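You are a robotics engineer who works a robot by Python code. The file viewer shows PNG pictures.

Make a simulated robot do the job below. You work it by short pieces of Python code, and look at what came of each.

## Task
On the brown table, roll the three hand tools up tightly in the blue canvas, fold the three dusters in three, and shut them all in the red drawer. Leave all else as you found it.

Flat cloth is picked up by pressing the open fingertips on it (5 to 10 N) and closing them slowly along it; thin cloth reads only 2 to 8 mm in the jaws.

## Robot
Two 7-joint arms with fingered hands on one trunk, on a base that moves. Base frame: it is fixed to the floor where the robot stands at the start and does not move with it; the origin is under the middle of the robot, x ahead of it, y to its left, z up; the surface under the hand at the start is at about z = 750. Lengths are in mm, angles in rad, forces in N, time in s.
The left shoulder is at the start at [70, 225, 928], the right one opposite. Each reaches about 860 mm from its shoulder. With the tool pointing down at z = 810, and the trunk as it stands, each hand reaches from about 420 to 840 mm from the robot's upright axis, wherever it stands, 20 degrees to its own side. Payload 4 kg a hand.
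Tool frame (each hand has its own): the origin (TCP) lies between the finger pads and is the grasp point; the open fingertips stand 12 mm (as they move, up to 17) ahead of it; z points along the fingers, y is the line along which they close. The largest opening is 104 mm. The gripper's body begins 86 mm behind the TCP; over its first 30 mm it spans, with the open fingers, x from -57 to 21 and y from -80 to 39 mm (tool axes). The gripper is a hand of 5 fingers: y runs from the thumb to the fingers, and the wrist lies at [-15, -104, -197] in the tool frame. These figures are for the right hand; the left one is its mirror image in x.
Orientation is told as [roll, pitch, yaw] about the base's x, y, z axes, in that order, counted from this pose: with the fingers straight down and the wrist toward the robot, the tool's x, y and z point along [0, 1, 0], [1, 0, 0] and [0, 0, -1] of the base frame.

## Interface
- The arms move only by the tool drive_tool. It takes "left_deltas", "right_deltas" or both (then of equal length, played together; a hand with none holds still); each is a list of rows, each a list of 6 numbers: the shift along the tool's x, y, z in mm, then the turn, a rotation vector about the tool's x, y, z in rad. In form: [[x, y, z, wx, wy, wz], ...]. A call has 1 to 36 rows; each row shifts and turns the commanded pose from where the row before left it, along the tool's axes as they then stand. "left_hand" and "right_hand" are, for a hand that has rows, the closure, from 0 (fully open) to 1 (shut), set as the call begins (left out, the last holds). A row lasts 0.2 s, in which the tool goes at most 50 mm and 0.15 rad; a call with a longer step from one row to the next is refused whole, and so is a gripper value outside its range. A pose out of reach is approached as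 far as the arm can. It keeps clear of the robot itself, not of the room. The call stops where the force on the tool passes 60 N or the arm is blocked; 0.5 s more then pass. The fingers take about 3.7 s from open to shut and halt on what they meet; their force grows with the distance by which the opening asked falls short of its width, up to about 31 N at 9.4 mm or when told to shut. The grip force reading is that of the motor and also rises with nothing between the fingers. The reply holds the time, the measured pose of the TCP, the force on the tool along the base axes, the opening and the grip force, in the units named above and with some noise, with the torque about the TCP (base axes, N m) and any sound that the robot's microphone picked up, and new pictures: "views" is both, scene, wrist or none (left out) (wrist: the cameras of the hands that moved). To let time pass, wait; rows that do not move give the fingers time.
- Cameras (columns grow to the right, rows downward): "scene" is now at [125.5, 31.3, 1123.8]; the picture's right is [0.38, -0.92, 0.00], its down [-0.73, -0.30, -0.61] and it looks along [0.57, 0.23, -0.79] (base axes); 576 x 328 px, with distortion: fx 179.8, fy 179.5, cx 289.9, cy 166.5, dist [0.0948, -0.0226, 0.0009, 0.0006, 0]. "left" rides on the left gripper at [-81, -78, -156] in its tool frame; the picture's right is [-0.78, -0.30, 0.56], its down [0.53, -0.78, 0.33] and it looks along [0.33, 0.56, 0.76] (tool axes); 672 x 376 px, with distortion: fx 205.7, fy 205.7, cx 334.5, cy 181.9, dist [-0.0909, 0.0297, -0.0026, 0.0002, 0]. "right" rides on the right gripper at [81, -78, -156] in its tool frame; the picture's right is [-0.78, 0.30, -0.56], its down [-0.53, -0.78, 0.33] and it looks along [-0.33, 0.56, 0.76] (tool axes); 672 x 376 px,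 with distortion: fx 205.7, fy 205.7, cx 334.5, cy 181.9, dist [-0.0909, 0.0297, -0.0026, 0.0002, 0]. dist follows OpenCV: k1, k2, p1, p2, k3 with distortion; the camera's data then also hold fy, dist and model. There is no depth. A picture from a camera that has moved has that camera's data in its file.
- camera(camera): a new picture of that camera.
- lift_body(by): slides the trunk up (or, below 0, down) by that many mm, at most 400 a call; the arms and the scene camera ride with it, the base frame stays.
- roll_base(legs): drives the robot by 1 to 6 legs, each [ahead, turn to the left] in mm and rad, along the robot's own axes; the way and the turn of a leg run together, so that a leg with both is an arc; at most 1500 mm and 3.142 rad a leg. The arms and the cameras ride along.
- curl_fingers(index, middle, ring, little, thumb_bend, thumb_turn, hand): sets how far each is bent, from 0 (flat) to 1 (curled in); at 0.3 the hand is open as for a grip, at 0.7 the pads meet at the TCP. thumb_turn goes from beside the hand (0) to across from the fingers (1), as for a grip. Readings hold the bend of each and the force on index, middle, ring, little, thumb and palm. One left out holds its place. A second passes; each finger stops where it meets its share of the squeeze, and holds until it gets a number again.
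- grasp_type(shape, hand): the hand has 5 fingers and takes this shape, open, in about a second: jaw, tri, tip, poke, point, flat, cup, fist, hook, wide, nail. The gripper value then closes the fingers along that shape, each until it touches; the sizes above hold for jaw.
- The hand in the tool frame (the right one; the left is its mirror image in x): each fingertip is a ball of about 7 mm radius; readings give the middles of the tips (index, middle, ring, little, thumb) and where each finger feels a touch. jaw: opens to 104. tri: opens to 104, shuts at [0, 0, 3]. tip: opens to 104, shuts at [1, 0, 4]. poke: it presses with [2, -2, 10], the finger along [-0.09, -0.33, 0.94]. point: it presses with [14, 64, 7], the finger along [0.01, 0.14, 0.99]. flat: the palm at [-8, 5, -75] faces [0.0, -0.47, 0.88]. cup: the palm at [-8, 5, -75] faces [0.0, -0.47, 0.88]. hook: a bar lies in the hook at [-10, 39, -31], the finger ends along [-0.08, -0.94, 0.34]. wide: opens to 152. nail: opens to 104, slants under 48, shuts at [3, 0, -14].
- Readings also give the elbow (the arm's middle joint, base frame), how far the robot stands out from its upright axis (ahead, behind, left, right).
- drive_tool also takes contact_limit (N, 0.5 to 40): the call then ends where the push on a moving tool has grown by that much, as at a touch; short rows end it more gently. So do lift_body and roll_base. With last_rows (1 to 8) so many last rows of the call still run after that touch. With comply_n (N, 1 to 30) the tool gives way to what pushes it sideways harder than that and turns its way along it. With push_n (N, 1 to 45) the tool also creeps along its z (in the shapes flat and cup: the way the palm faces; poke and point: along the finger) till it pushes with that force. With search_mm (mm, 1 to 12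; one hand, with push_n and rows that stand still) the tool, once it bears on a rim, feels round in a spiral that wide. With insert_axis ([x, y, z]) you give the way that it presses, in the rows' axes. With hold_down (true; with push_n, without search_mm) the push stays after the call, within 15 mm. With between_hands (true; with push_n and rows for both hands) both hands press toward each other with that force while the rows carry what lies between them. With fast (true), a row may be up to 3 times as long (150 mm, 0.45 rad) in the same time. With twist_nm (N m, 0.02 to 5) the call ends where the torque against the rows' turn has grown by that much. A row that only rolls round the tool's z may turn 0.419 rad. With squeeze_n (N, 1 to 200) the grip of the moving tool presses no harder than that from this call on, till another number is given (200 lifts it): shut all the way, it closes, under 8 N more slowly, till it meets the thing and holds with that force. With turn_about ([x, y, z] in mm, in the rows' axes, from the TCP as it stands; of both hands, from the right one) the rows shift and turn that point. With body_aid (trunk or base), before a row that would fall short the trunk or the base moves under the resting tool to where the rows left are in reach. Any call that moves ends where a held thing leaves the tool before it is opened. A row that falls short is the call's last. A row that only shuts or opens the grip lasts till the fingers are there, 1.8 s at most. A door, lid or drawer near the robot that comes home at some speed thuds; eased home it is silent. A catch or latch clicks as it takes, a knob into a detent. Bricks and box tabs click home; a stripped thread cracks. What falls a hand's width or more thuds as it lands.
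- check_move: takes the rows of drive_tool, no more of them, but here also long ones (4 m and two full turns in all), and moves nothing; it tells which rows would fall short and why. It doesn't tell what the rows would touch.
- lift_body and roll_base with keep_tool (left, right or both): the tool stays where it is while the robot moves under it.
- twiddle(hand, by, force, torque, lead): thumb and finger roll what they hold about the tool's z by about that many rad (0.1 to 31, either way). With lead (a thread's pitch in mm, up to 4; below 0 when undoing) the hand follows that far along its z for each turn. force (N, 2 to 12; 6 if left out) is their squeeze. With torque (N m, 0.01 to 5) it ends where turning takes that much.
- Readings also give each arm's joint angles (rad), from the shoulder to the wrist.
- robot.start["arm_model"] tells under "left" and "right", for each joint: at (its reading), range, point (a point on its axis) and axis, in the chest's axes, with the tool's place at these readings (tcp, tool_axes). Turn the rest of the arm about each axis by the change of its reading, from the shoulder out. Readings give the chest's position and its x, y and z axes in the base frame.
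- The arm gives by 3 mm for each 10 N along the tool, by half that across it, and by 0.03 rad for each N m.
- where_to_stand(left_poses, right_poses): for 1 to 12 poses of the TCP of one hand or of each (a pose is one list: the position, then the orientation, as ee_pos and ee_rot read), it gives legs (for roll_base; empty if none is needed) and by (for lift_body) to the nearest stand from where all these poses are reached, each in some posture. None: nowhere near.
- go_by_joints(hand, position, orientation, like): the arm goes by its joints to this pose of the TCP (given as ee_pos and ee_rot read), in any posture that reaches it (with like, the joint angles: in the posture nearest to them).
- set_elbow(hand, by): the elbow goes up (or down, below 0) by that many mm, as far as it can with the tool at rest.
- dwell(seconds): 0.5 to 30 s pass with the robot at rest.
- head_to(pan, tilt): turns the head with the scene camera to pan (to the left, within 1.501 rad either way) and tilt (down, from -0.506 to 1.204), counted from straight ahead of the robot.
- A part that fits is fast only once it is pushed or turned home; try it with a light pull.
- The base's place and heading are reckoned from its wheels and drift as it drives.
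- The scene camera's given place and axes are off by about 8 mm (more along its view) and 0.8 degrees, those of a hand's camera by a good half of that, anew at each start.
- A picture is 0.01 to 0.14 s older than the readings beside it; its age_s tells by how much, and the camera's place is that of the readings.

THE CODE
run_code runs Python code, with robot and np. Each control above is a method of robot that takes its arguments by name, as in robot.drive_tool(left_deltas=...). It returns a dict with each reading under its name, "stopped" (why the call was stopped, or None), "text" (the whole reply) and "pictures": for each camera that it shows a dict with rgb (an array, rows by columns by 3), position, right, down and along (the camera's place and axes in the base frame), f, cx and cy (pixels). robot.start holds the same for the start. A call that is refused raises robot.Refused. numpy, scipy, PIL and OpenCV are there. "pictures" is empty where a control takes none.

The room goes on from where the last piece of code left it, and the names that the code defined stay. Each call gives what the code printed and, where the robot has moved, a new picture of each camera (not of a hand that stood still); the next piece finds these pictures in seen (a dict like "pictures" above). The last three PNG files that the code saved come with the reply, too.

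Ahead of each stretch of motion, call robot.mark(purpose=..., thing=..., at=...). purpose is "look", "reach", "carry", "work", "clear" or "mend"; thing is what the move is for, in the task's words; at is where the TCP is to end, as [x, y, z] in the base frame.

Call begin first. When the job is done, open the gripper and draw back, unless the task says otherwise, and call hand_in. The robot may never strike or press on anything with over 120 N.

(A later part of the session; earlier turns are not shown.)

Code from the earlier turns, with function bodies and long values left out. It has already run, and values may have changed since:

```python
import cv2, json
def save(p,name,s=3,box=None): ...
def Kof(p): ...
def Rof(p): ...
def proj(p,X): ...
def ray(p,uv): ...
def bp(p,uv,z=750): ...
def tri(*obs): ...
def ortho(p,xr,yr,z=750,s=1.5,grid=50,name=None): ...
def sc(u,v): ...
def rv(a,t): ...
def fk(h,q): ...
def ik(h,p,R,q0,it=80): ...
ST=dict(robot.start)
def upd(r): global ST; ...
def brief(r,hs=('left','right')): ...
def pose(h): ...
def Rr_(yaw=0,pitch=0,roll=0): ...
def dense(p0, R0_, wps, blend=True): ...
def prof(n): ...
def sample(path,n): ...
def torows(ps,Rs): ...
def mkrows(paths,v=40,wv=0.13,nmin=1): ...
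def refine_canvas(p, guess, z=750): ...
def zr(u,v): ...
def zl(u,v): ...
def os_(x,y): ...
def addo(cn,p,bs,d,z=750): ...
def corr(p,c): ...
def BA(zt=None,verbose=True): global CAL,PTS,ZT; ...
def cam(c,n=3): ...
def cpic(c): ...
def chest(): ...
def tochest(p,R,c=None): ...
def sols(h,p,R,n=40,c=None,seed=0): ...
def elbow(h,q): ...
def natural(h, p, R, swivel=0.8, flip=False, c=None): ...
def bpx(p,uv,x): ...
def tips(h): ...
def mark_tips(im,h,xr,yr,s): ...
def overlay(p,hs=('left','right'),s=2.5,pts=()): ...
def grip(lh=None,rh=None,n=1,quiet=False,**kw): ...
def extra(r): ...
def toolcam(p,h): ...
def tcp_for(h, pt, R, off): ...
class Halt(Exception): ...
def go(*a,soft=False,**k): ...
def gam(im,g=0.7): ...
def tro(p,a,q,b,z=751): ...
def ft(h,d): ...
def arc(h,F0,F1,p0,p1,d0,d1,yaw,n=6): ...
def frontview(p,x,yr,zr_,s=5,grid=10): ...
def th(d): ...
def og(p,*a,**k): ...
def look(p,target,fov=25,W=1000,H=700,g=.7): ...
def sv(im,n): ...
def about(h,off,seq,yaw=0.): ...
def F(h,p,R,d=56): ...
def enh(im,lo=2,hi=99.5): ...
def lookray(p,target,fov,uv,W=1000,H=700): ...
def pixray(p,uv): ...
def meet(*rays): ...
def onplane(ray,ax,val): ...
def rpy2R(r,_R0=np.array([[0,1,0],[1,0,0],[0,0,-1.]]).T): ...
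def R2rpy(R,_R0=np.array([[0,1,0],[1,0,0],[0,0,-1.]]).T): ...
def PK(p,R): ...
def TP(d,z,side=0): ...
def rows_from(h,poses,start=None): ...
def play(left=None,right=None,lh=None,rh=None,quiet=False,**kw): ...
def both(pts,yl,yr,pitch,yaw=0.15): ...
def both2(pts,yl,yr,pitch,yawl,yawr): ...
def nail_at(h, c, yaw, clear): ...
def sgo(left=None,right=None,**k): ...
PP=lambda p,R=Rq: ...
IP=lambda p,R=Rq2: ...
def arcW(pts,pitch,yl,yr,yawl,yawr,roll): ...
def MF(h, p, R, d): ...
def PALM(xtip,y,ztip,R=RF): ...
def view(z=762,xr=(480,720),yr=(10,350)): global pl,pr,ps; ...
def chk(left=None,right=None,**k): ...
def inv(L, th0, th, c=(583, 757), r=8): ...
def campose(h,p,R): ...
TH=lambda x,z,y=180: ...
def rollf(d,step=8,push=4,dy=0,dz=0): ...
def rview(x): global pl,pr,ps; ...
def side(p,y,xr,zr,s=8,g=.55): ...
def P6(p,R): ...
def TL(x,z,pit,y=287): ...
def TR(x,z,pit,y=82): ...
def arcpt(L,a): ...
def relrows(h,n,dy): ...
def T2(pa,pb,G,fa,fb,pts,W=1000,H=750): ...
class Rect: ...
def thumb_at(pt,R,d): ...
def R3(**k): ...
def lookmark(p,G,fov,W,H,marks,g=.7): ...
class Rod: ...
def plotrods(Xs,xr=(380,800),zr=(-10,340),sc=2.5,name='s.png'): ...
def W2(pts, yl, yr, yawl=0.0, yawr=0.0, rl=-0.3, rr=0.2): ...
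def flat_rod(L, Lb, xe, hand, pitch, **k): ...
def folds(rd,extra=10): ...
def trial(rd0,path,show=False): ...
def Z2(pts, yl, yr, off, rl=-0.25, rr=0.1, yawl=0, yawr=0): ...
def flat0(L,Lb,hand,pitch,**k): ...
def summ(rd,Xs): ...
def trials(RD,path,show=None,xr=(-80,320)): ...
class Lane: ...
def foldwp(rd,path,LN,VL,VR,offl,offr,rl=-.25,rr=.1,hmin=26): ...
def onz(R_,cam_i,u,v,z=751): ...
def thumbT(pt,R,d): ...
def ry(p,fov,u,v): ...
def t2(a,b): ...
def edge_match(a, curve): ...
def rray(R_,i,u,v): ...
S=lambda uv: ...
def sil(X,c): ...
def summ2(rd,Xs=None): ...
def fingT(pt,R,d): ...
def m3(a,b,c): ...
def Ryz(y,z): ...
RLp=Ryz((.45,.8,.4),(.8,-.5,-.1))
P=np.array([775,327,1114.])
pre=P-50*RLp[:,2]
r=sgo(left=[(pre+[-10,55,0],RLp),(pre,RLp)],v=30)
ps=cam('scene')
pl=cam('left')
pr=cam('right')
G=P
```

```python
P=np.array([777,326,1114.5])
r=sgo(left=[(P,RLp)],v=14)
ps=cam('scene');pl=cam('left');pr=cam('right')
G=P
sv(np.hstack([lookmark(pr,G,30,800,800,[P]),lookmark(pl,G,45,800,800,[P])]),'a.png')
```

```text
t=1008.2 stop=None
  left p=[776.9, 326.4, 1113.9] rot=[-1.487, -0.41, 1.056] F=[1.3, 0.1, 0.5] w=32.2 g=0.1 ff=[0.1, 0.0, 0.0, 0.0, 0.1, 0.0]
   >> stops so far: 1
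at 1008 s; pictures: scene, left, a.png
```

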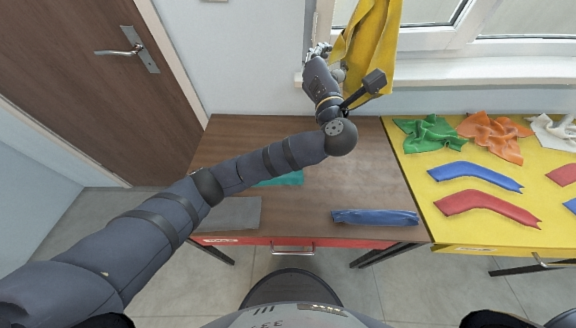

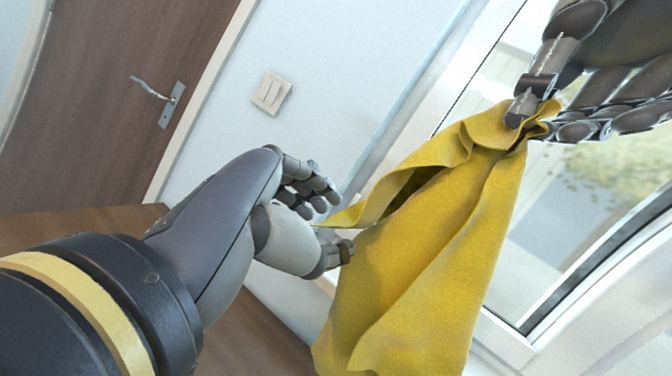

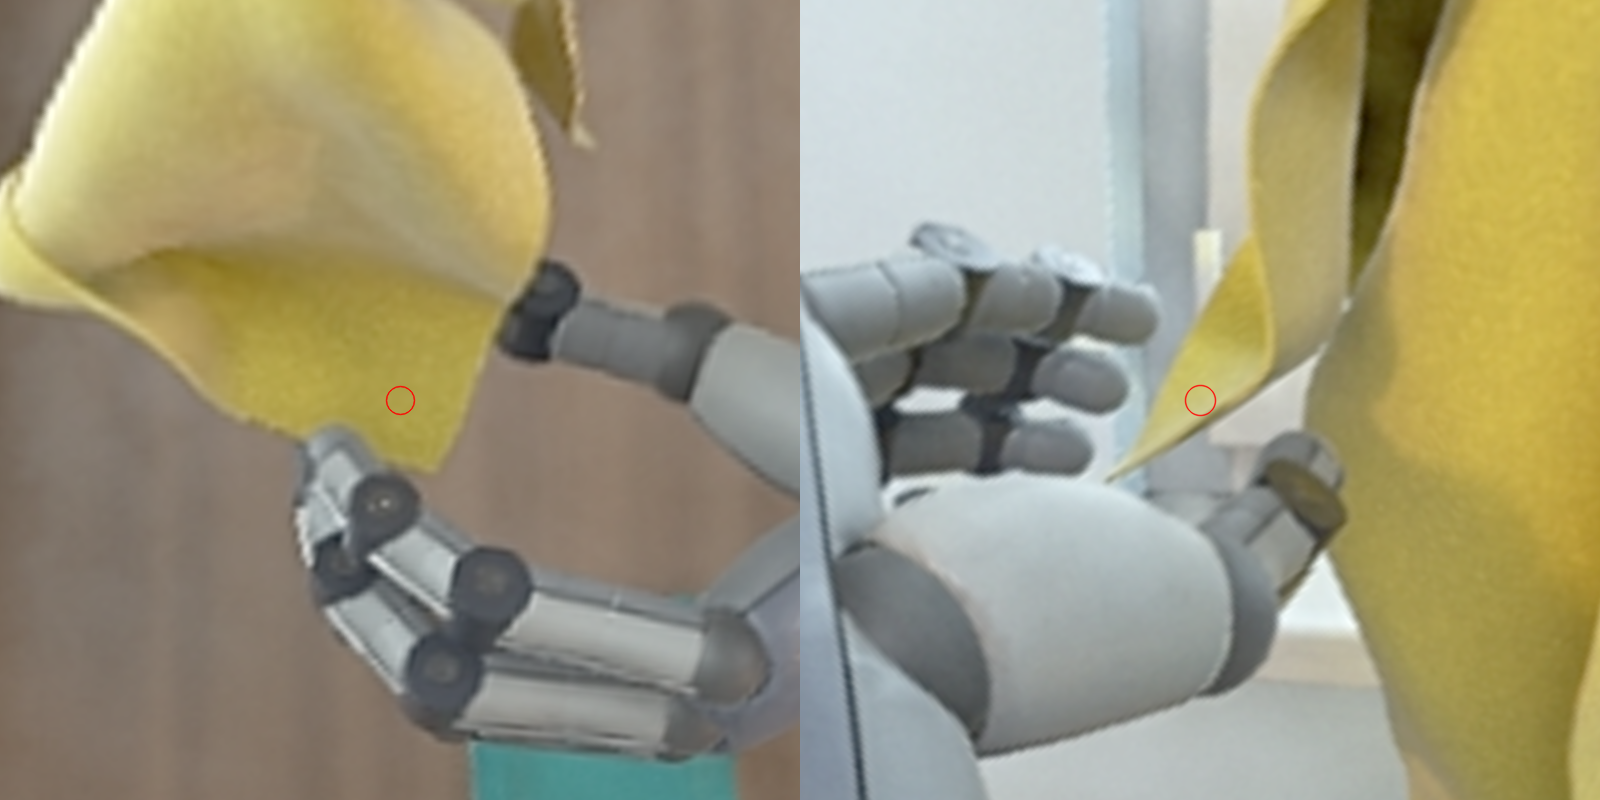

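```python
r=grip(lh=1,n=7,squeeze_n=20)
ps=cam('scene');pl=cam('left');pr=cam('right')
sv(np.hstack([lookmark(pr,G,30,800,800,[P]),lookmark(pl,G,45,800,800,[P])]),'a.png')
print(ST['left_fingertips'])
```

```text
t=1011.3 stop=None
  left p=[777.0, 326.4, 1113.7] rot=[-1.487, -0.41, 1.056] F=[1.4, 0.2, 0.4] w=0.0 g=20.0 ff=[0.0, 0.0, 0.0, 0.0, 0.1, 0.1]
   >> left_mean force: [1.37, 0.18, 0.43]
   >> right_mean force: [-0.12, -0.41, 0.42]
   >> stops so far: 1
[[-7.2, 3.5, 4.1], [11.0, 2.4, 3.6], [27.9, 0.5, 1.2], [42.9, 2.0, -12.0], [0.1, -6.5, 4.4]]
at 1012 s; pictures: scene, left, a.png
```

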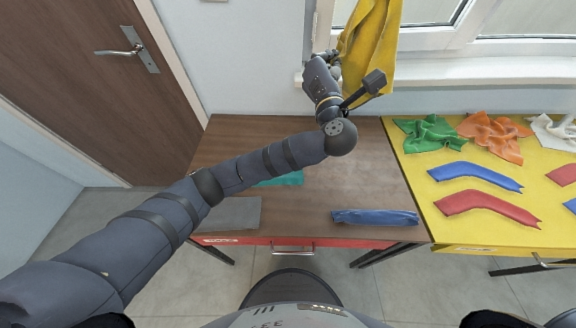

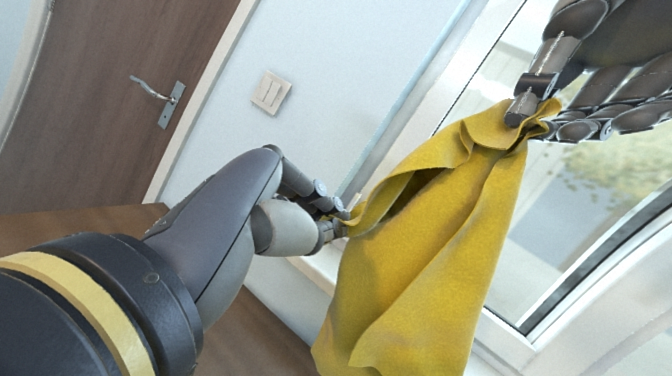

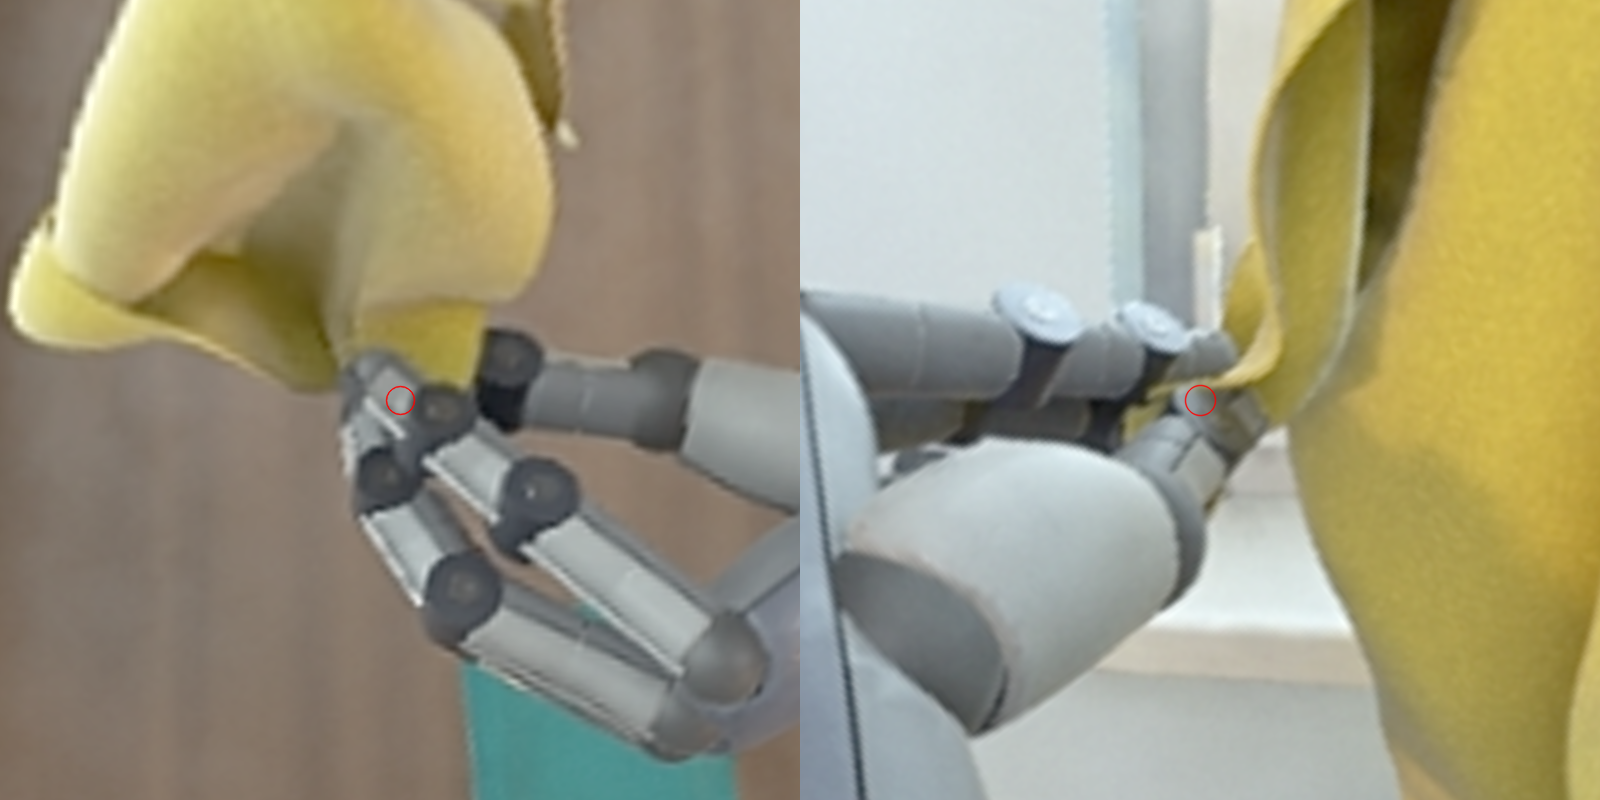

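```python
robot.mark(purpose='carry',thing='yellow duster',at=[772,415,1200])
from scipy.spatial.transform import Rotation as Rot, Slerp
def mid(Ra,Rb,t): return Slerp([0,1],Rot.from_matrix([Ra,Rb]))(t).as_matrix()
RL1=Rr_(0,0,-.35);RR1=Rr_(0,0,.35)
pL,RL0=pose('left');pR,RR0=pose('right')
kw=dict(left=[((775,378,1140),mid(RL0,RL1,.4)),((772,412,1200),RL1)],right=[((772,245,1240),mid(RR0,RR1,.6)),((772,240,1200),RR1)])
r=sgo(**kw,v=25,wv=.12,soft=True)
print(ST['left_elbow'],ST['right_elbow'])
ps=cam('scene');pl=cam('left');pr=cam('right')
G=(772,326,1100)
sv(np.hstack([look(pl,G,75,800,800),look(pr,G,75,800,800)]),'a.png')
sv(look(ps,(772,326,1020),60,900,900),'b.png')
```

```text
t=1015.1 stop=None
  left p=[771.7, 411.8, 1200.2] rot=[-0.353, 0.002, -0.003] F=[2.3, 1.0, 1.0] w=0.0 g=20.0 ff=[0.0, 0.0, 0.1, 0.0, 0.1, 0.1]
  right p=[771.9, 239.8, 1199.8] rot=[0.351, 0.002, -0.002] F=[-1.4, -0.8, -1.2] w=0.0 g=20.5 ff=[0.0, 0.0, 0.0, 0.1, 0.0, 0.0]
   >> stops so far: 1
[560.0, 704.0, 1178.0] [461.0, -35.0, 1251.0]
at 1017 s; pictures: scene, right, left, a.png, b.png
```

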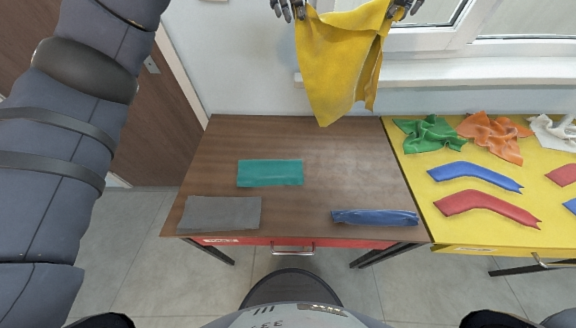

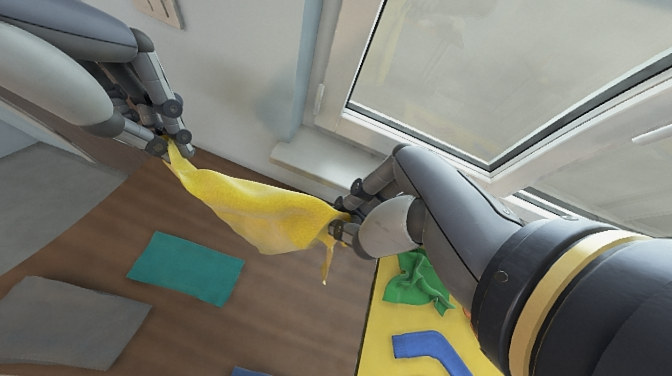

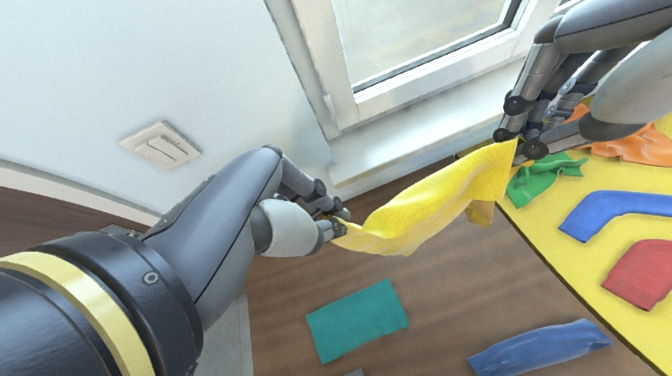

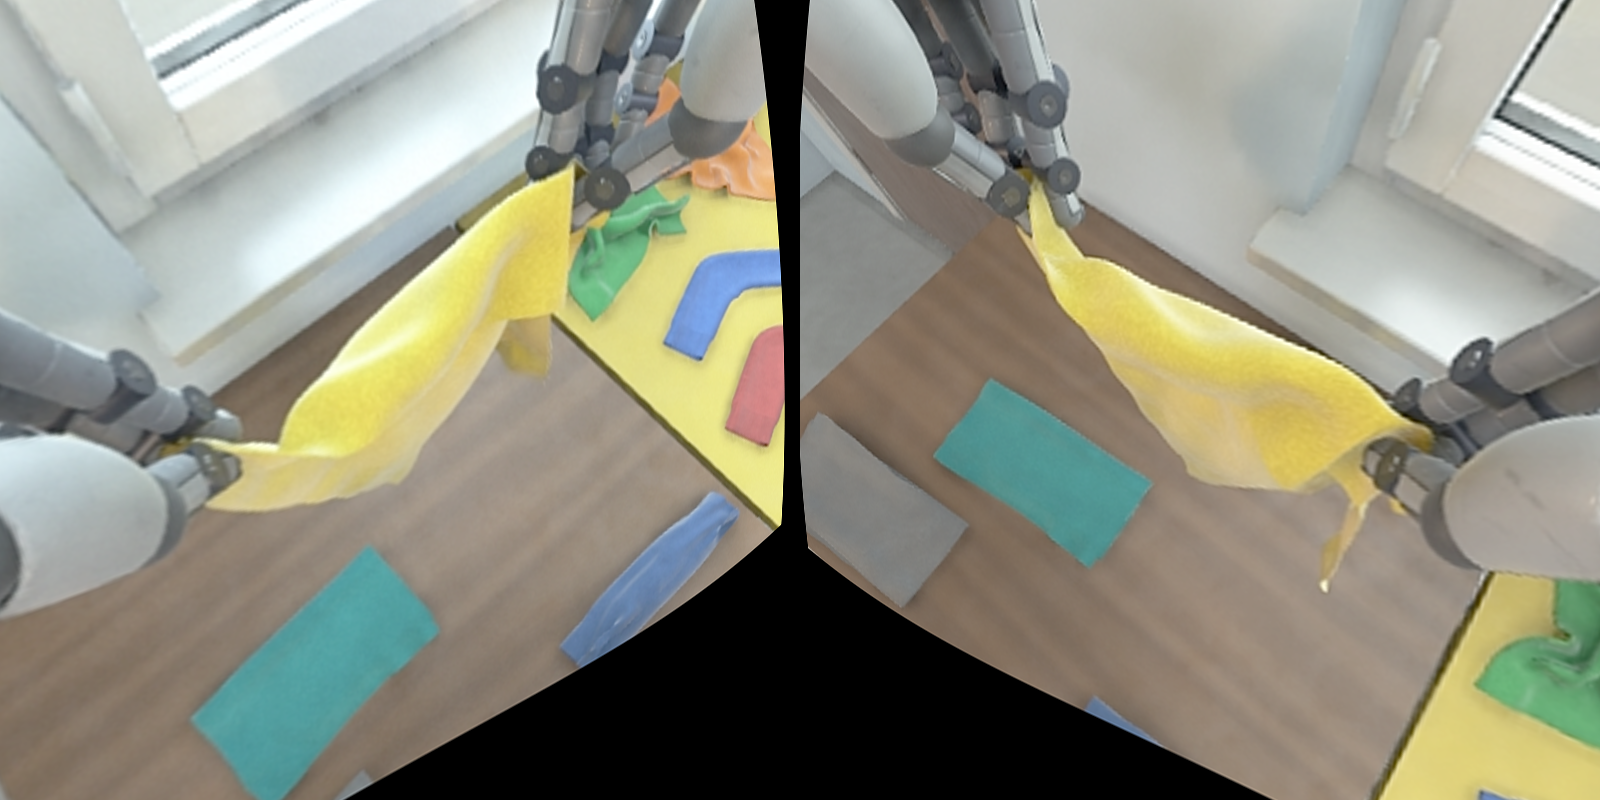

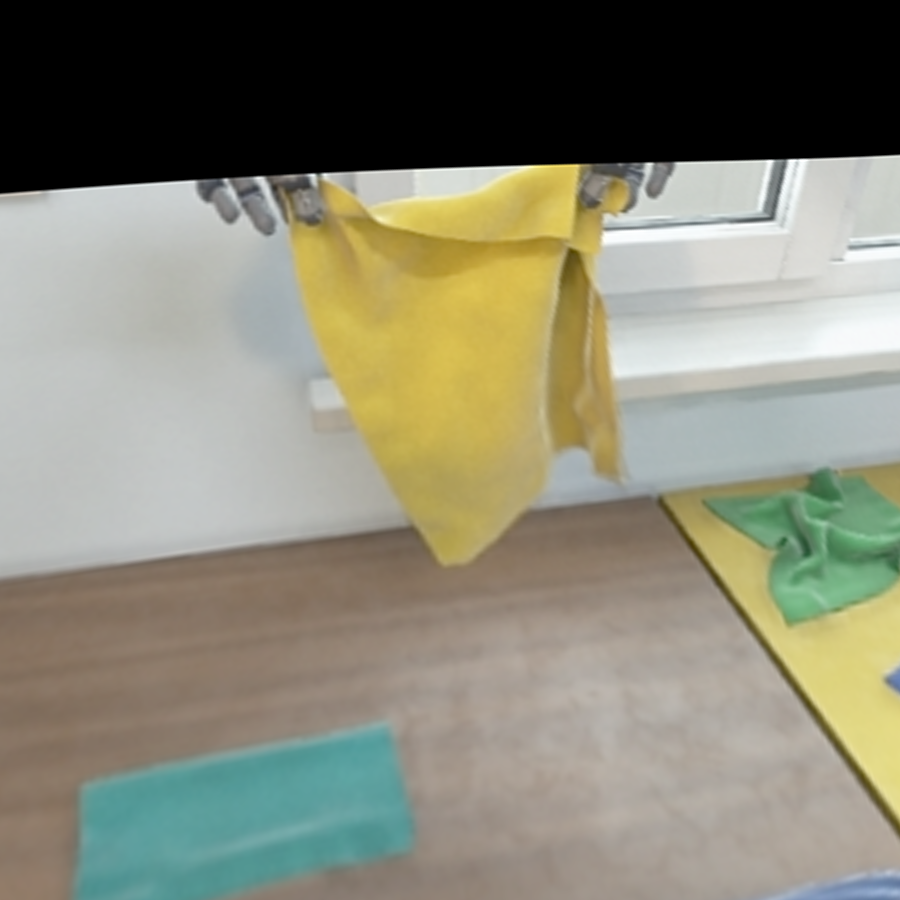

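```python
robot.mark(purpose='clear',thing='yellow duster',at=[720,170,1100])
r=grip(rh=0.66,n=6,quiet=True)
r=sgo(right=[((765,215,1205),RR1),((715,180,1120),Rr_(0.25,-0.25,0.75))],left=[((772,412,1200),Rr_(0,0,-.25)),((772,412,1200),Rr_(0,0,-.1))],v=30,hold=2,soft=True)
print(ST['left_elbow'],ST['right_elbow'])
ps=cam('scene');pl=cam('left');pr=cam('right')
G=(772,380,1030)
sv(np.hstack([look(ps,G,45,800,900),look(pr,G,70,800,900)]),'a.png')
sv(look(pl,G,60,900,900),'b.png')
```

```text
t=1021.8 stop=None
  left p=[771.8, 411.8, 1199.9] rot=[-0.094, 0.0, 0.0] F=[1.5, -0.2, -0.1] w=0.0 g=20.0 ff=[0.0, 0.0, 0.0, 0.1, 0.0, 0.0]
  right p=[715.3, 179.8, 1120.2] rot=[0.749, -0.25, 0.253] F=[-2.9, -3.2, -1.4] w=36.6 g=0.1 ff=[0.1, 0.1, 0.0, 0.0, 0.0, 0.1]
   >> left_mean force: [0.84, -0.05, -0.48]
   >> right_mean force: [-2.55, -2.59, -1.2]
   >> stops so far: 1
[549.0, 688.0, 1241.0] [348.0, -122.0, 1150.0]
at 1025 s; pictures: scene, right, left, a.png, b.png
```

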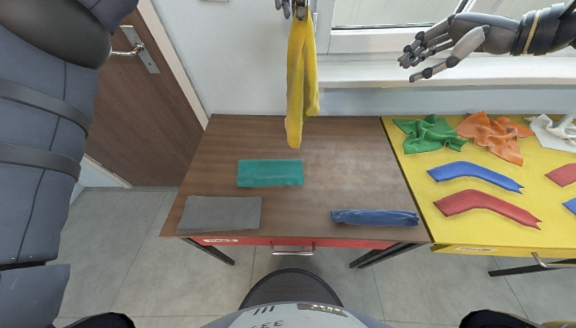

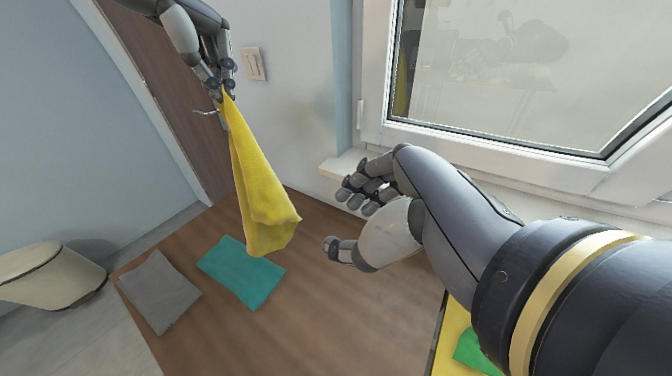

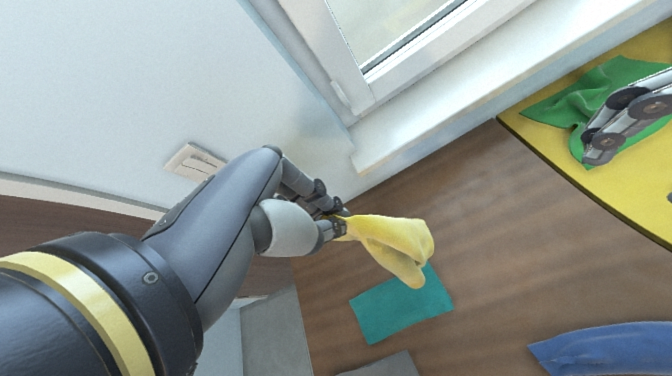

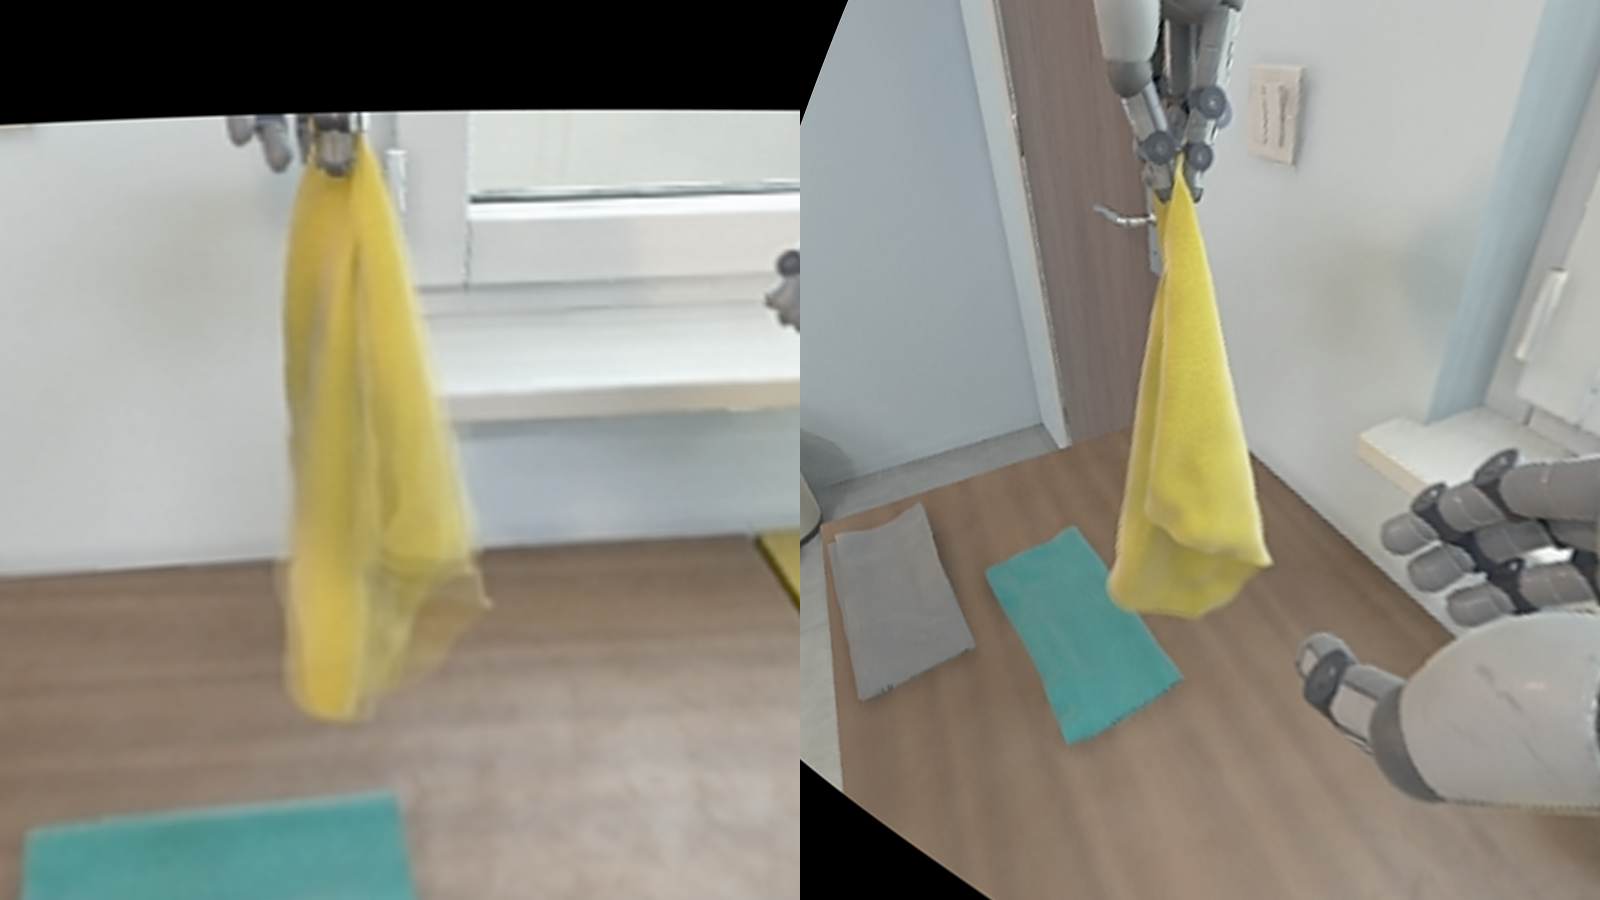

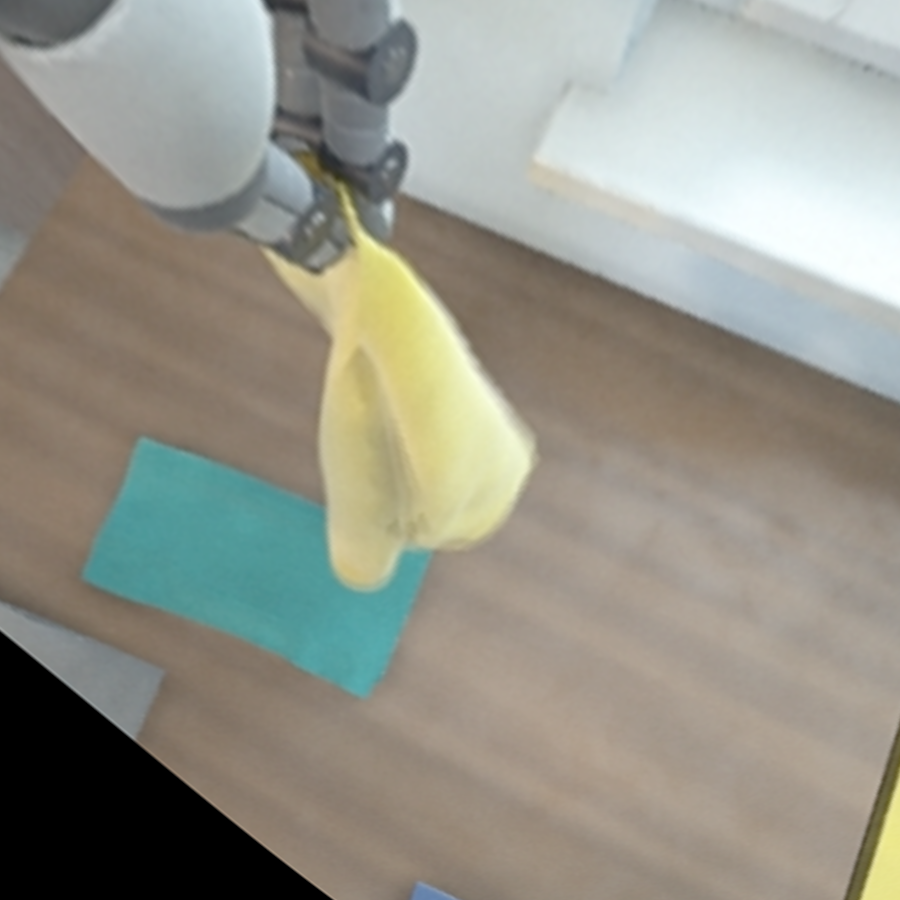

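```python
import time
time.sleep(1.5)
ps=cam('scene');pl=cam('left');pr=cam('right')
G=(772,380,1000)
sv(np.hstack([look(ps,G,32,900,1000),look(pr,G,36,900,1000)]),'a.png')
sv(look(pl,G,30,900,900),'b.png')
```

```text
at 1026 s; pictures: a.png, b.png
```

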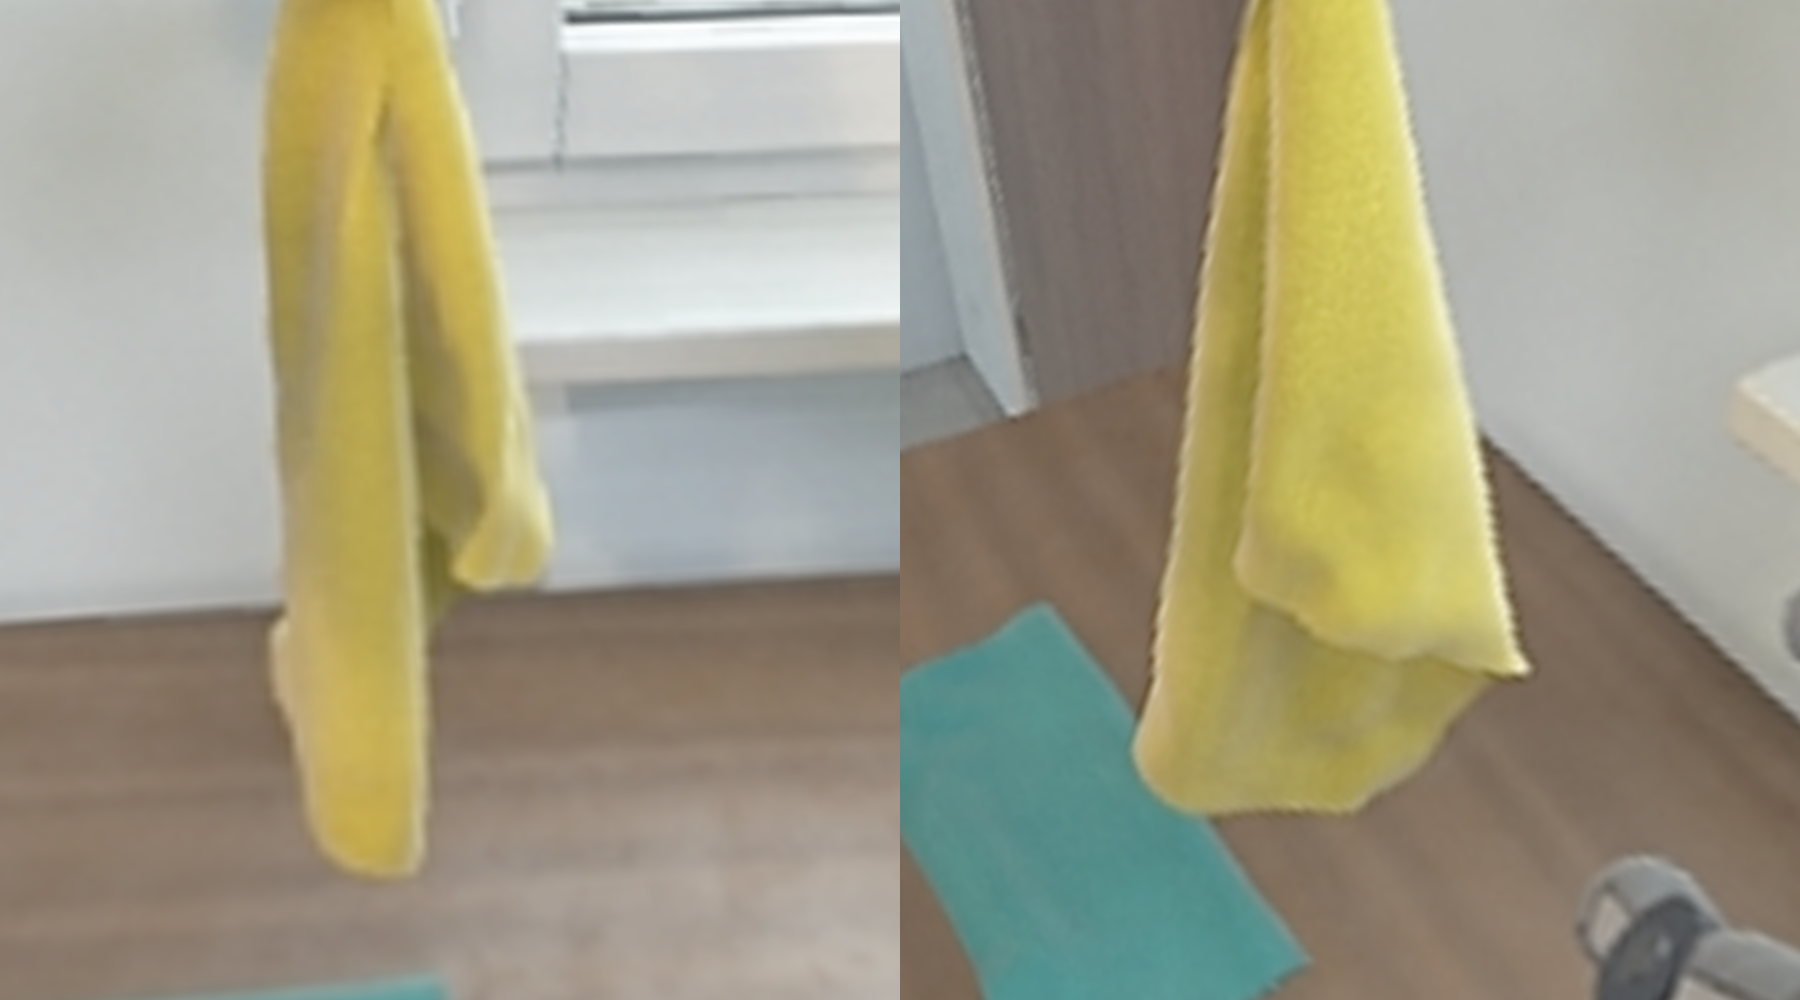

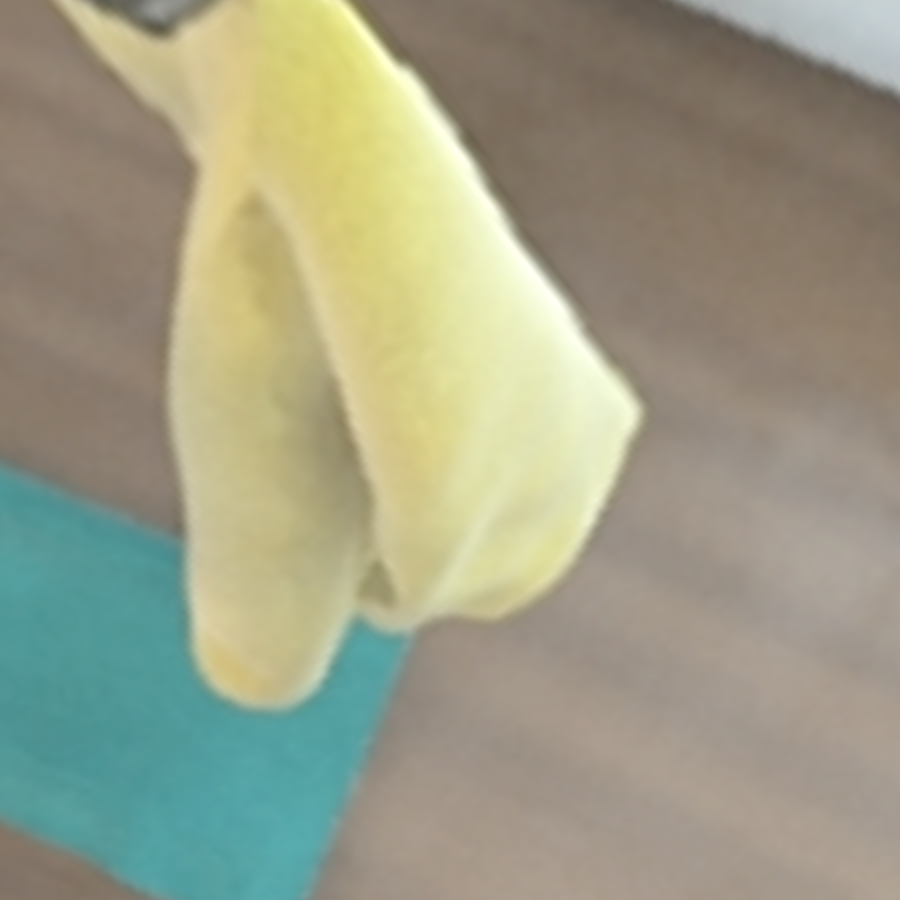

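```python
time.sleep(1)
ps=cam('scene');pl=cam('left');pr=cam('right')
G=(800,370,990)
sv(np.hstack([look(pl,G,30,900,900),look(pr,G,30,900,900)]),'a.png')
sv(look(ps,G,25,900,900),'b.png')
```

```text
at 1026 s; pictures: a.png, b.png
```

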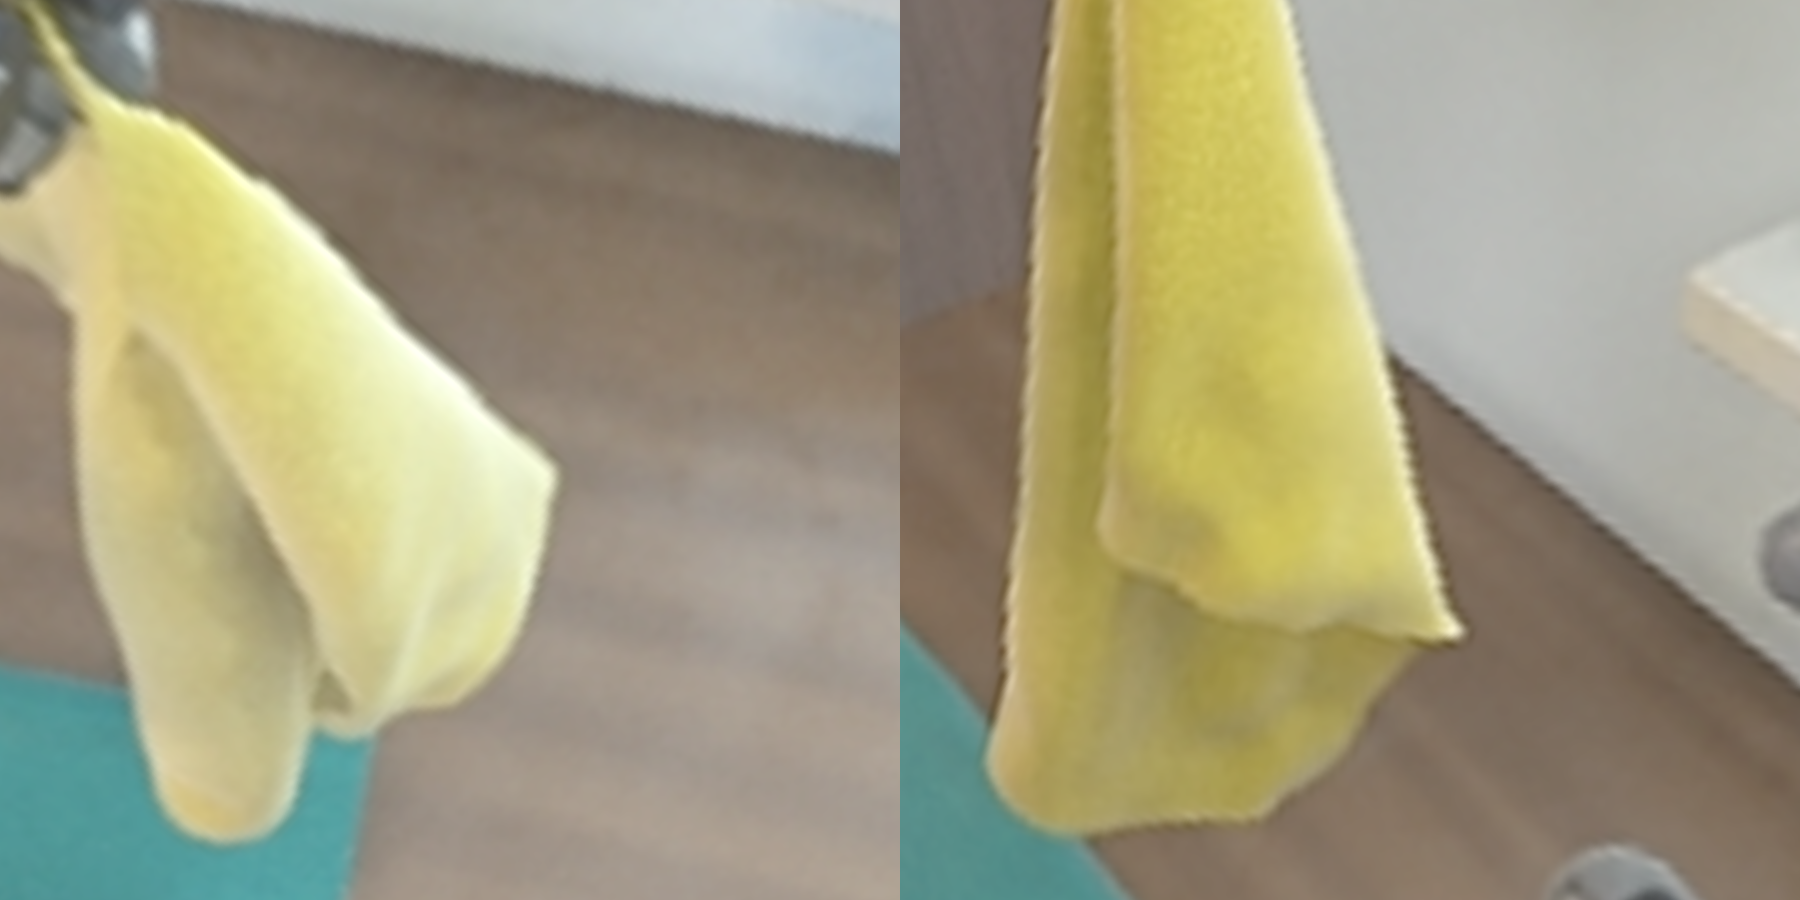

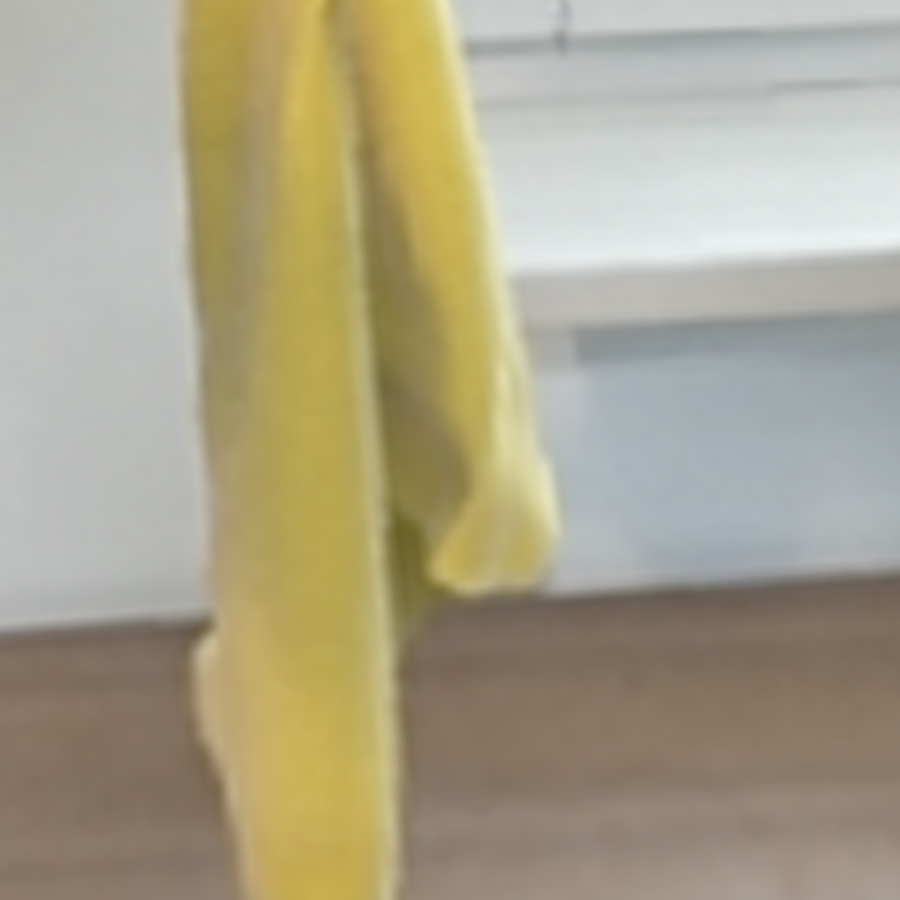

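```python
o=T2(pl,pr,G,30,30,{'Y1':((560,472),(568,634)),'mid':((470,700),(330,610)),'nose':((340,735),(205,545))},900,900)
print(np.linalg.norm(o['Y1']-pose('left')[0]))
print(ST['left_joint angles'],ST['right_joint angles'])
for yaw in(-1.2,-1.5,-1.8,-2.1):
    print(yaw,chk(left=[((772,412,1200),Rr_(yaw/2,0,-.1)),((772,412,1220),Rr_(yaw,0,-.1))]))
```

```text
Y1 [818.5 343.3 932.3] [1.7, 1.7]
mid [748.6 351.6 977.2] [2.0, 2.0]
nose [731.8 378.1 988.2] [0.7, 0.7]
280.1479966017963
[1.859, 0.171, -1.162, 1.283, 1.175, -1.703, 1.037] [1.625, 1.346, -1.374, 1.815, 2.164, -0.771, 0.253]
-1.2 every row is in reach
-1.5 every row is in reach
-1.8 left hand would fall short: row 14, 15 (row 14: the arm is stretched; short by 3.0 mm and 0.07 rad; the last pose is in reach with the trunk moved by 100.0 mm; with body_aid the robot looks for a place from which the rows are in reach)
-2.1 left hand would fall short: row 14, 15, 16, 17 (row 14: the arm is stretched; short by 3.0 mm and 0.087 rad; the last pose is in reach with the trunk moved by 200.0 mm; with body_aid the robot looks for a place from which the rows are in reach)
at 1026 s; pictures: scene
```

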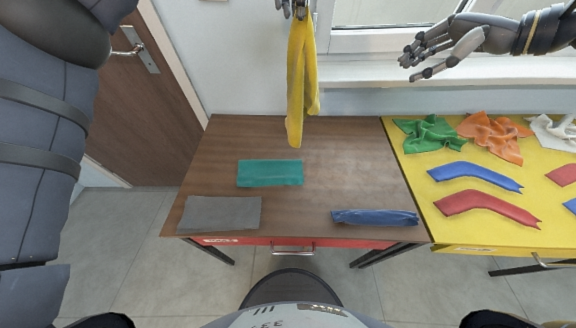

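```python
ps=cam('scene',10);pl=cam('left',10);pr=cam('right',10)
def enh(im):
    lab=cv2.cvtColor(im,cv2.COLOR_RGB2LAB);lab[...,0]=cv2.createCLAHE(3.0,(4,4)).apply(lab[...,0]);return cv2.cvtColor(lab,cv2.COLOR_LAB2RGB)
sv(np.hstack([enh(look(ps,(760,380,1080),24,700,1300,1.)),enh(look(pr,(770,385,1090),32,700,1300,1.))]),'a.png')
sv(enh(look(pl,(770,385,1100),45,1100,1100,1.2)),'b.png')
```

```text
at 1026 s; pictures: a.png, b.png
```

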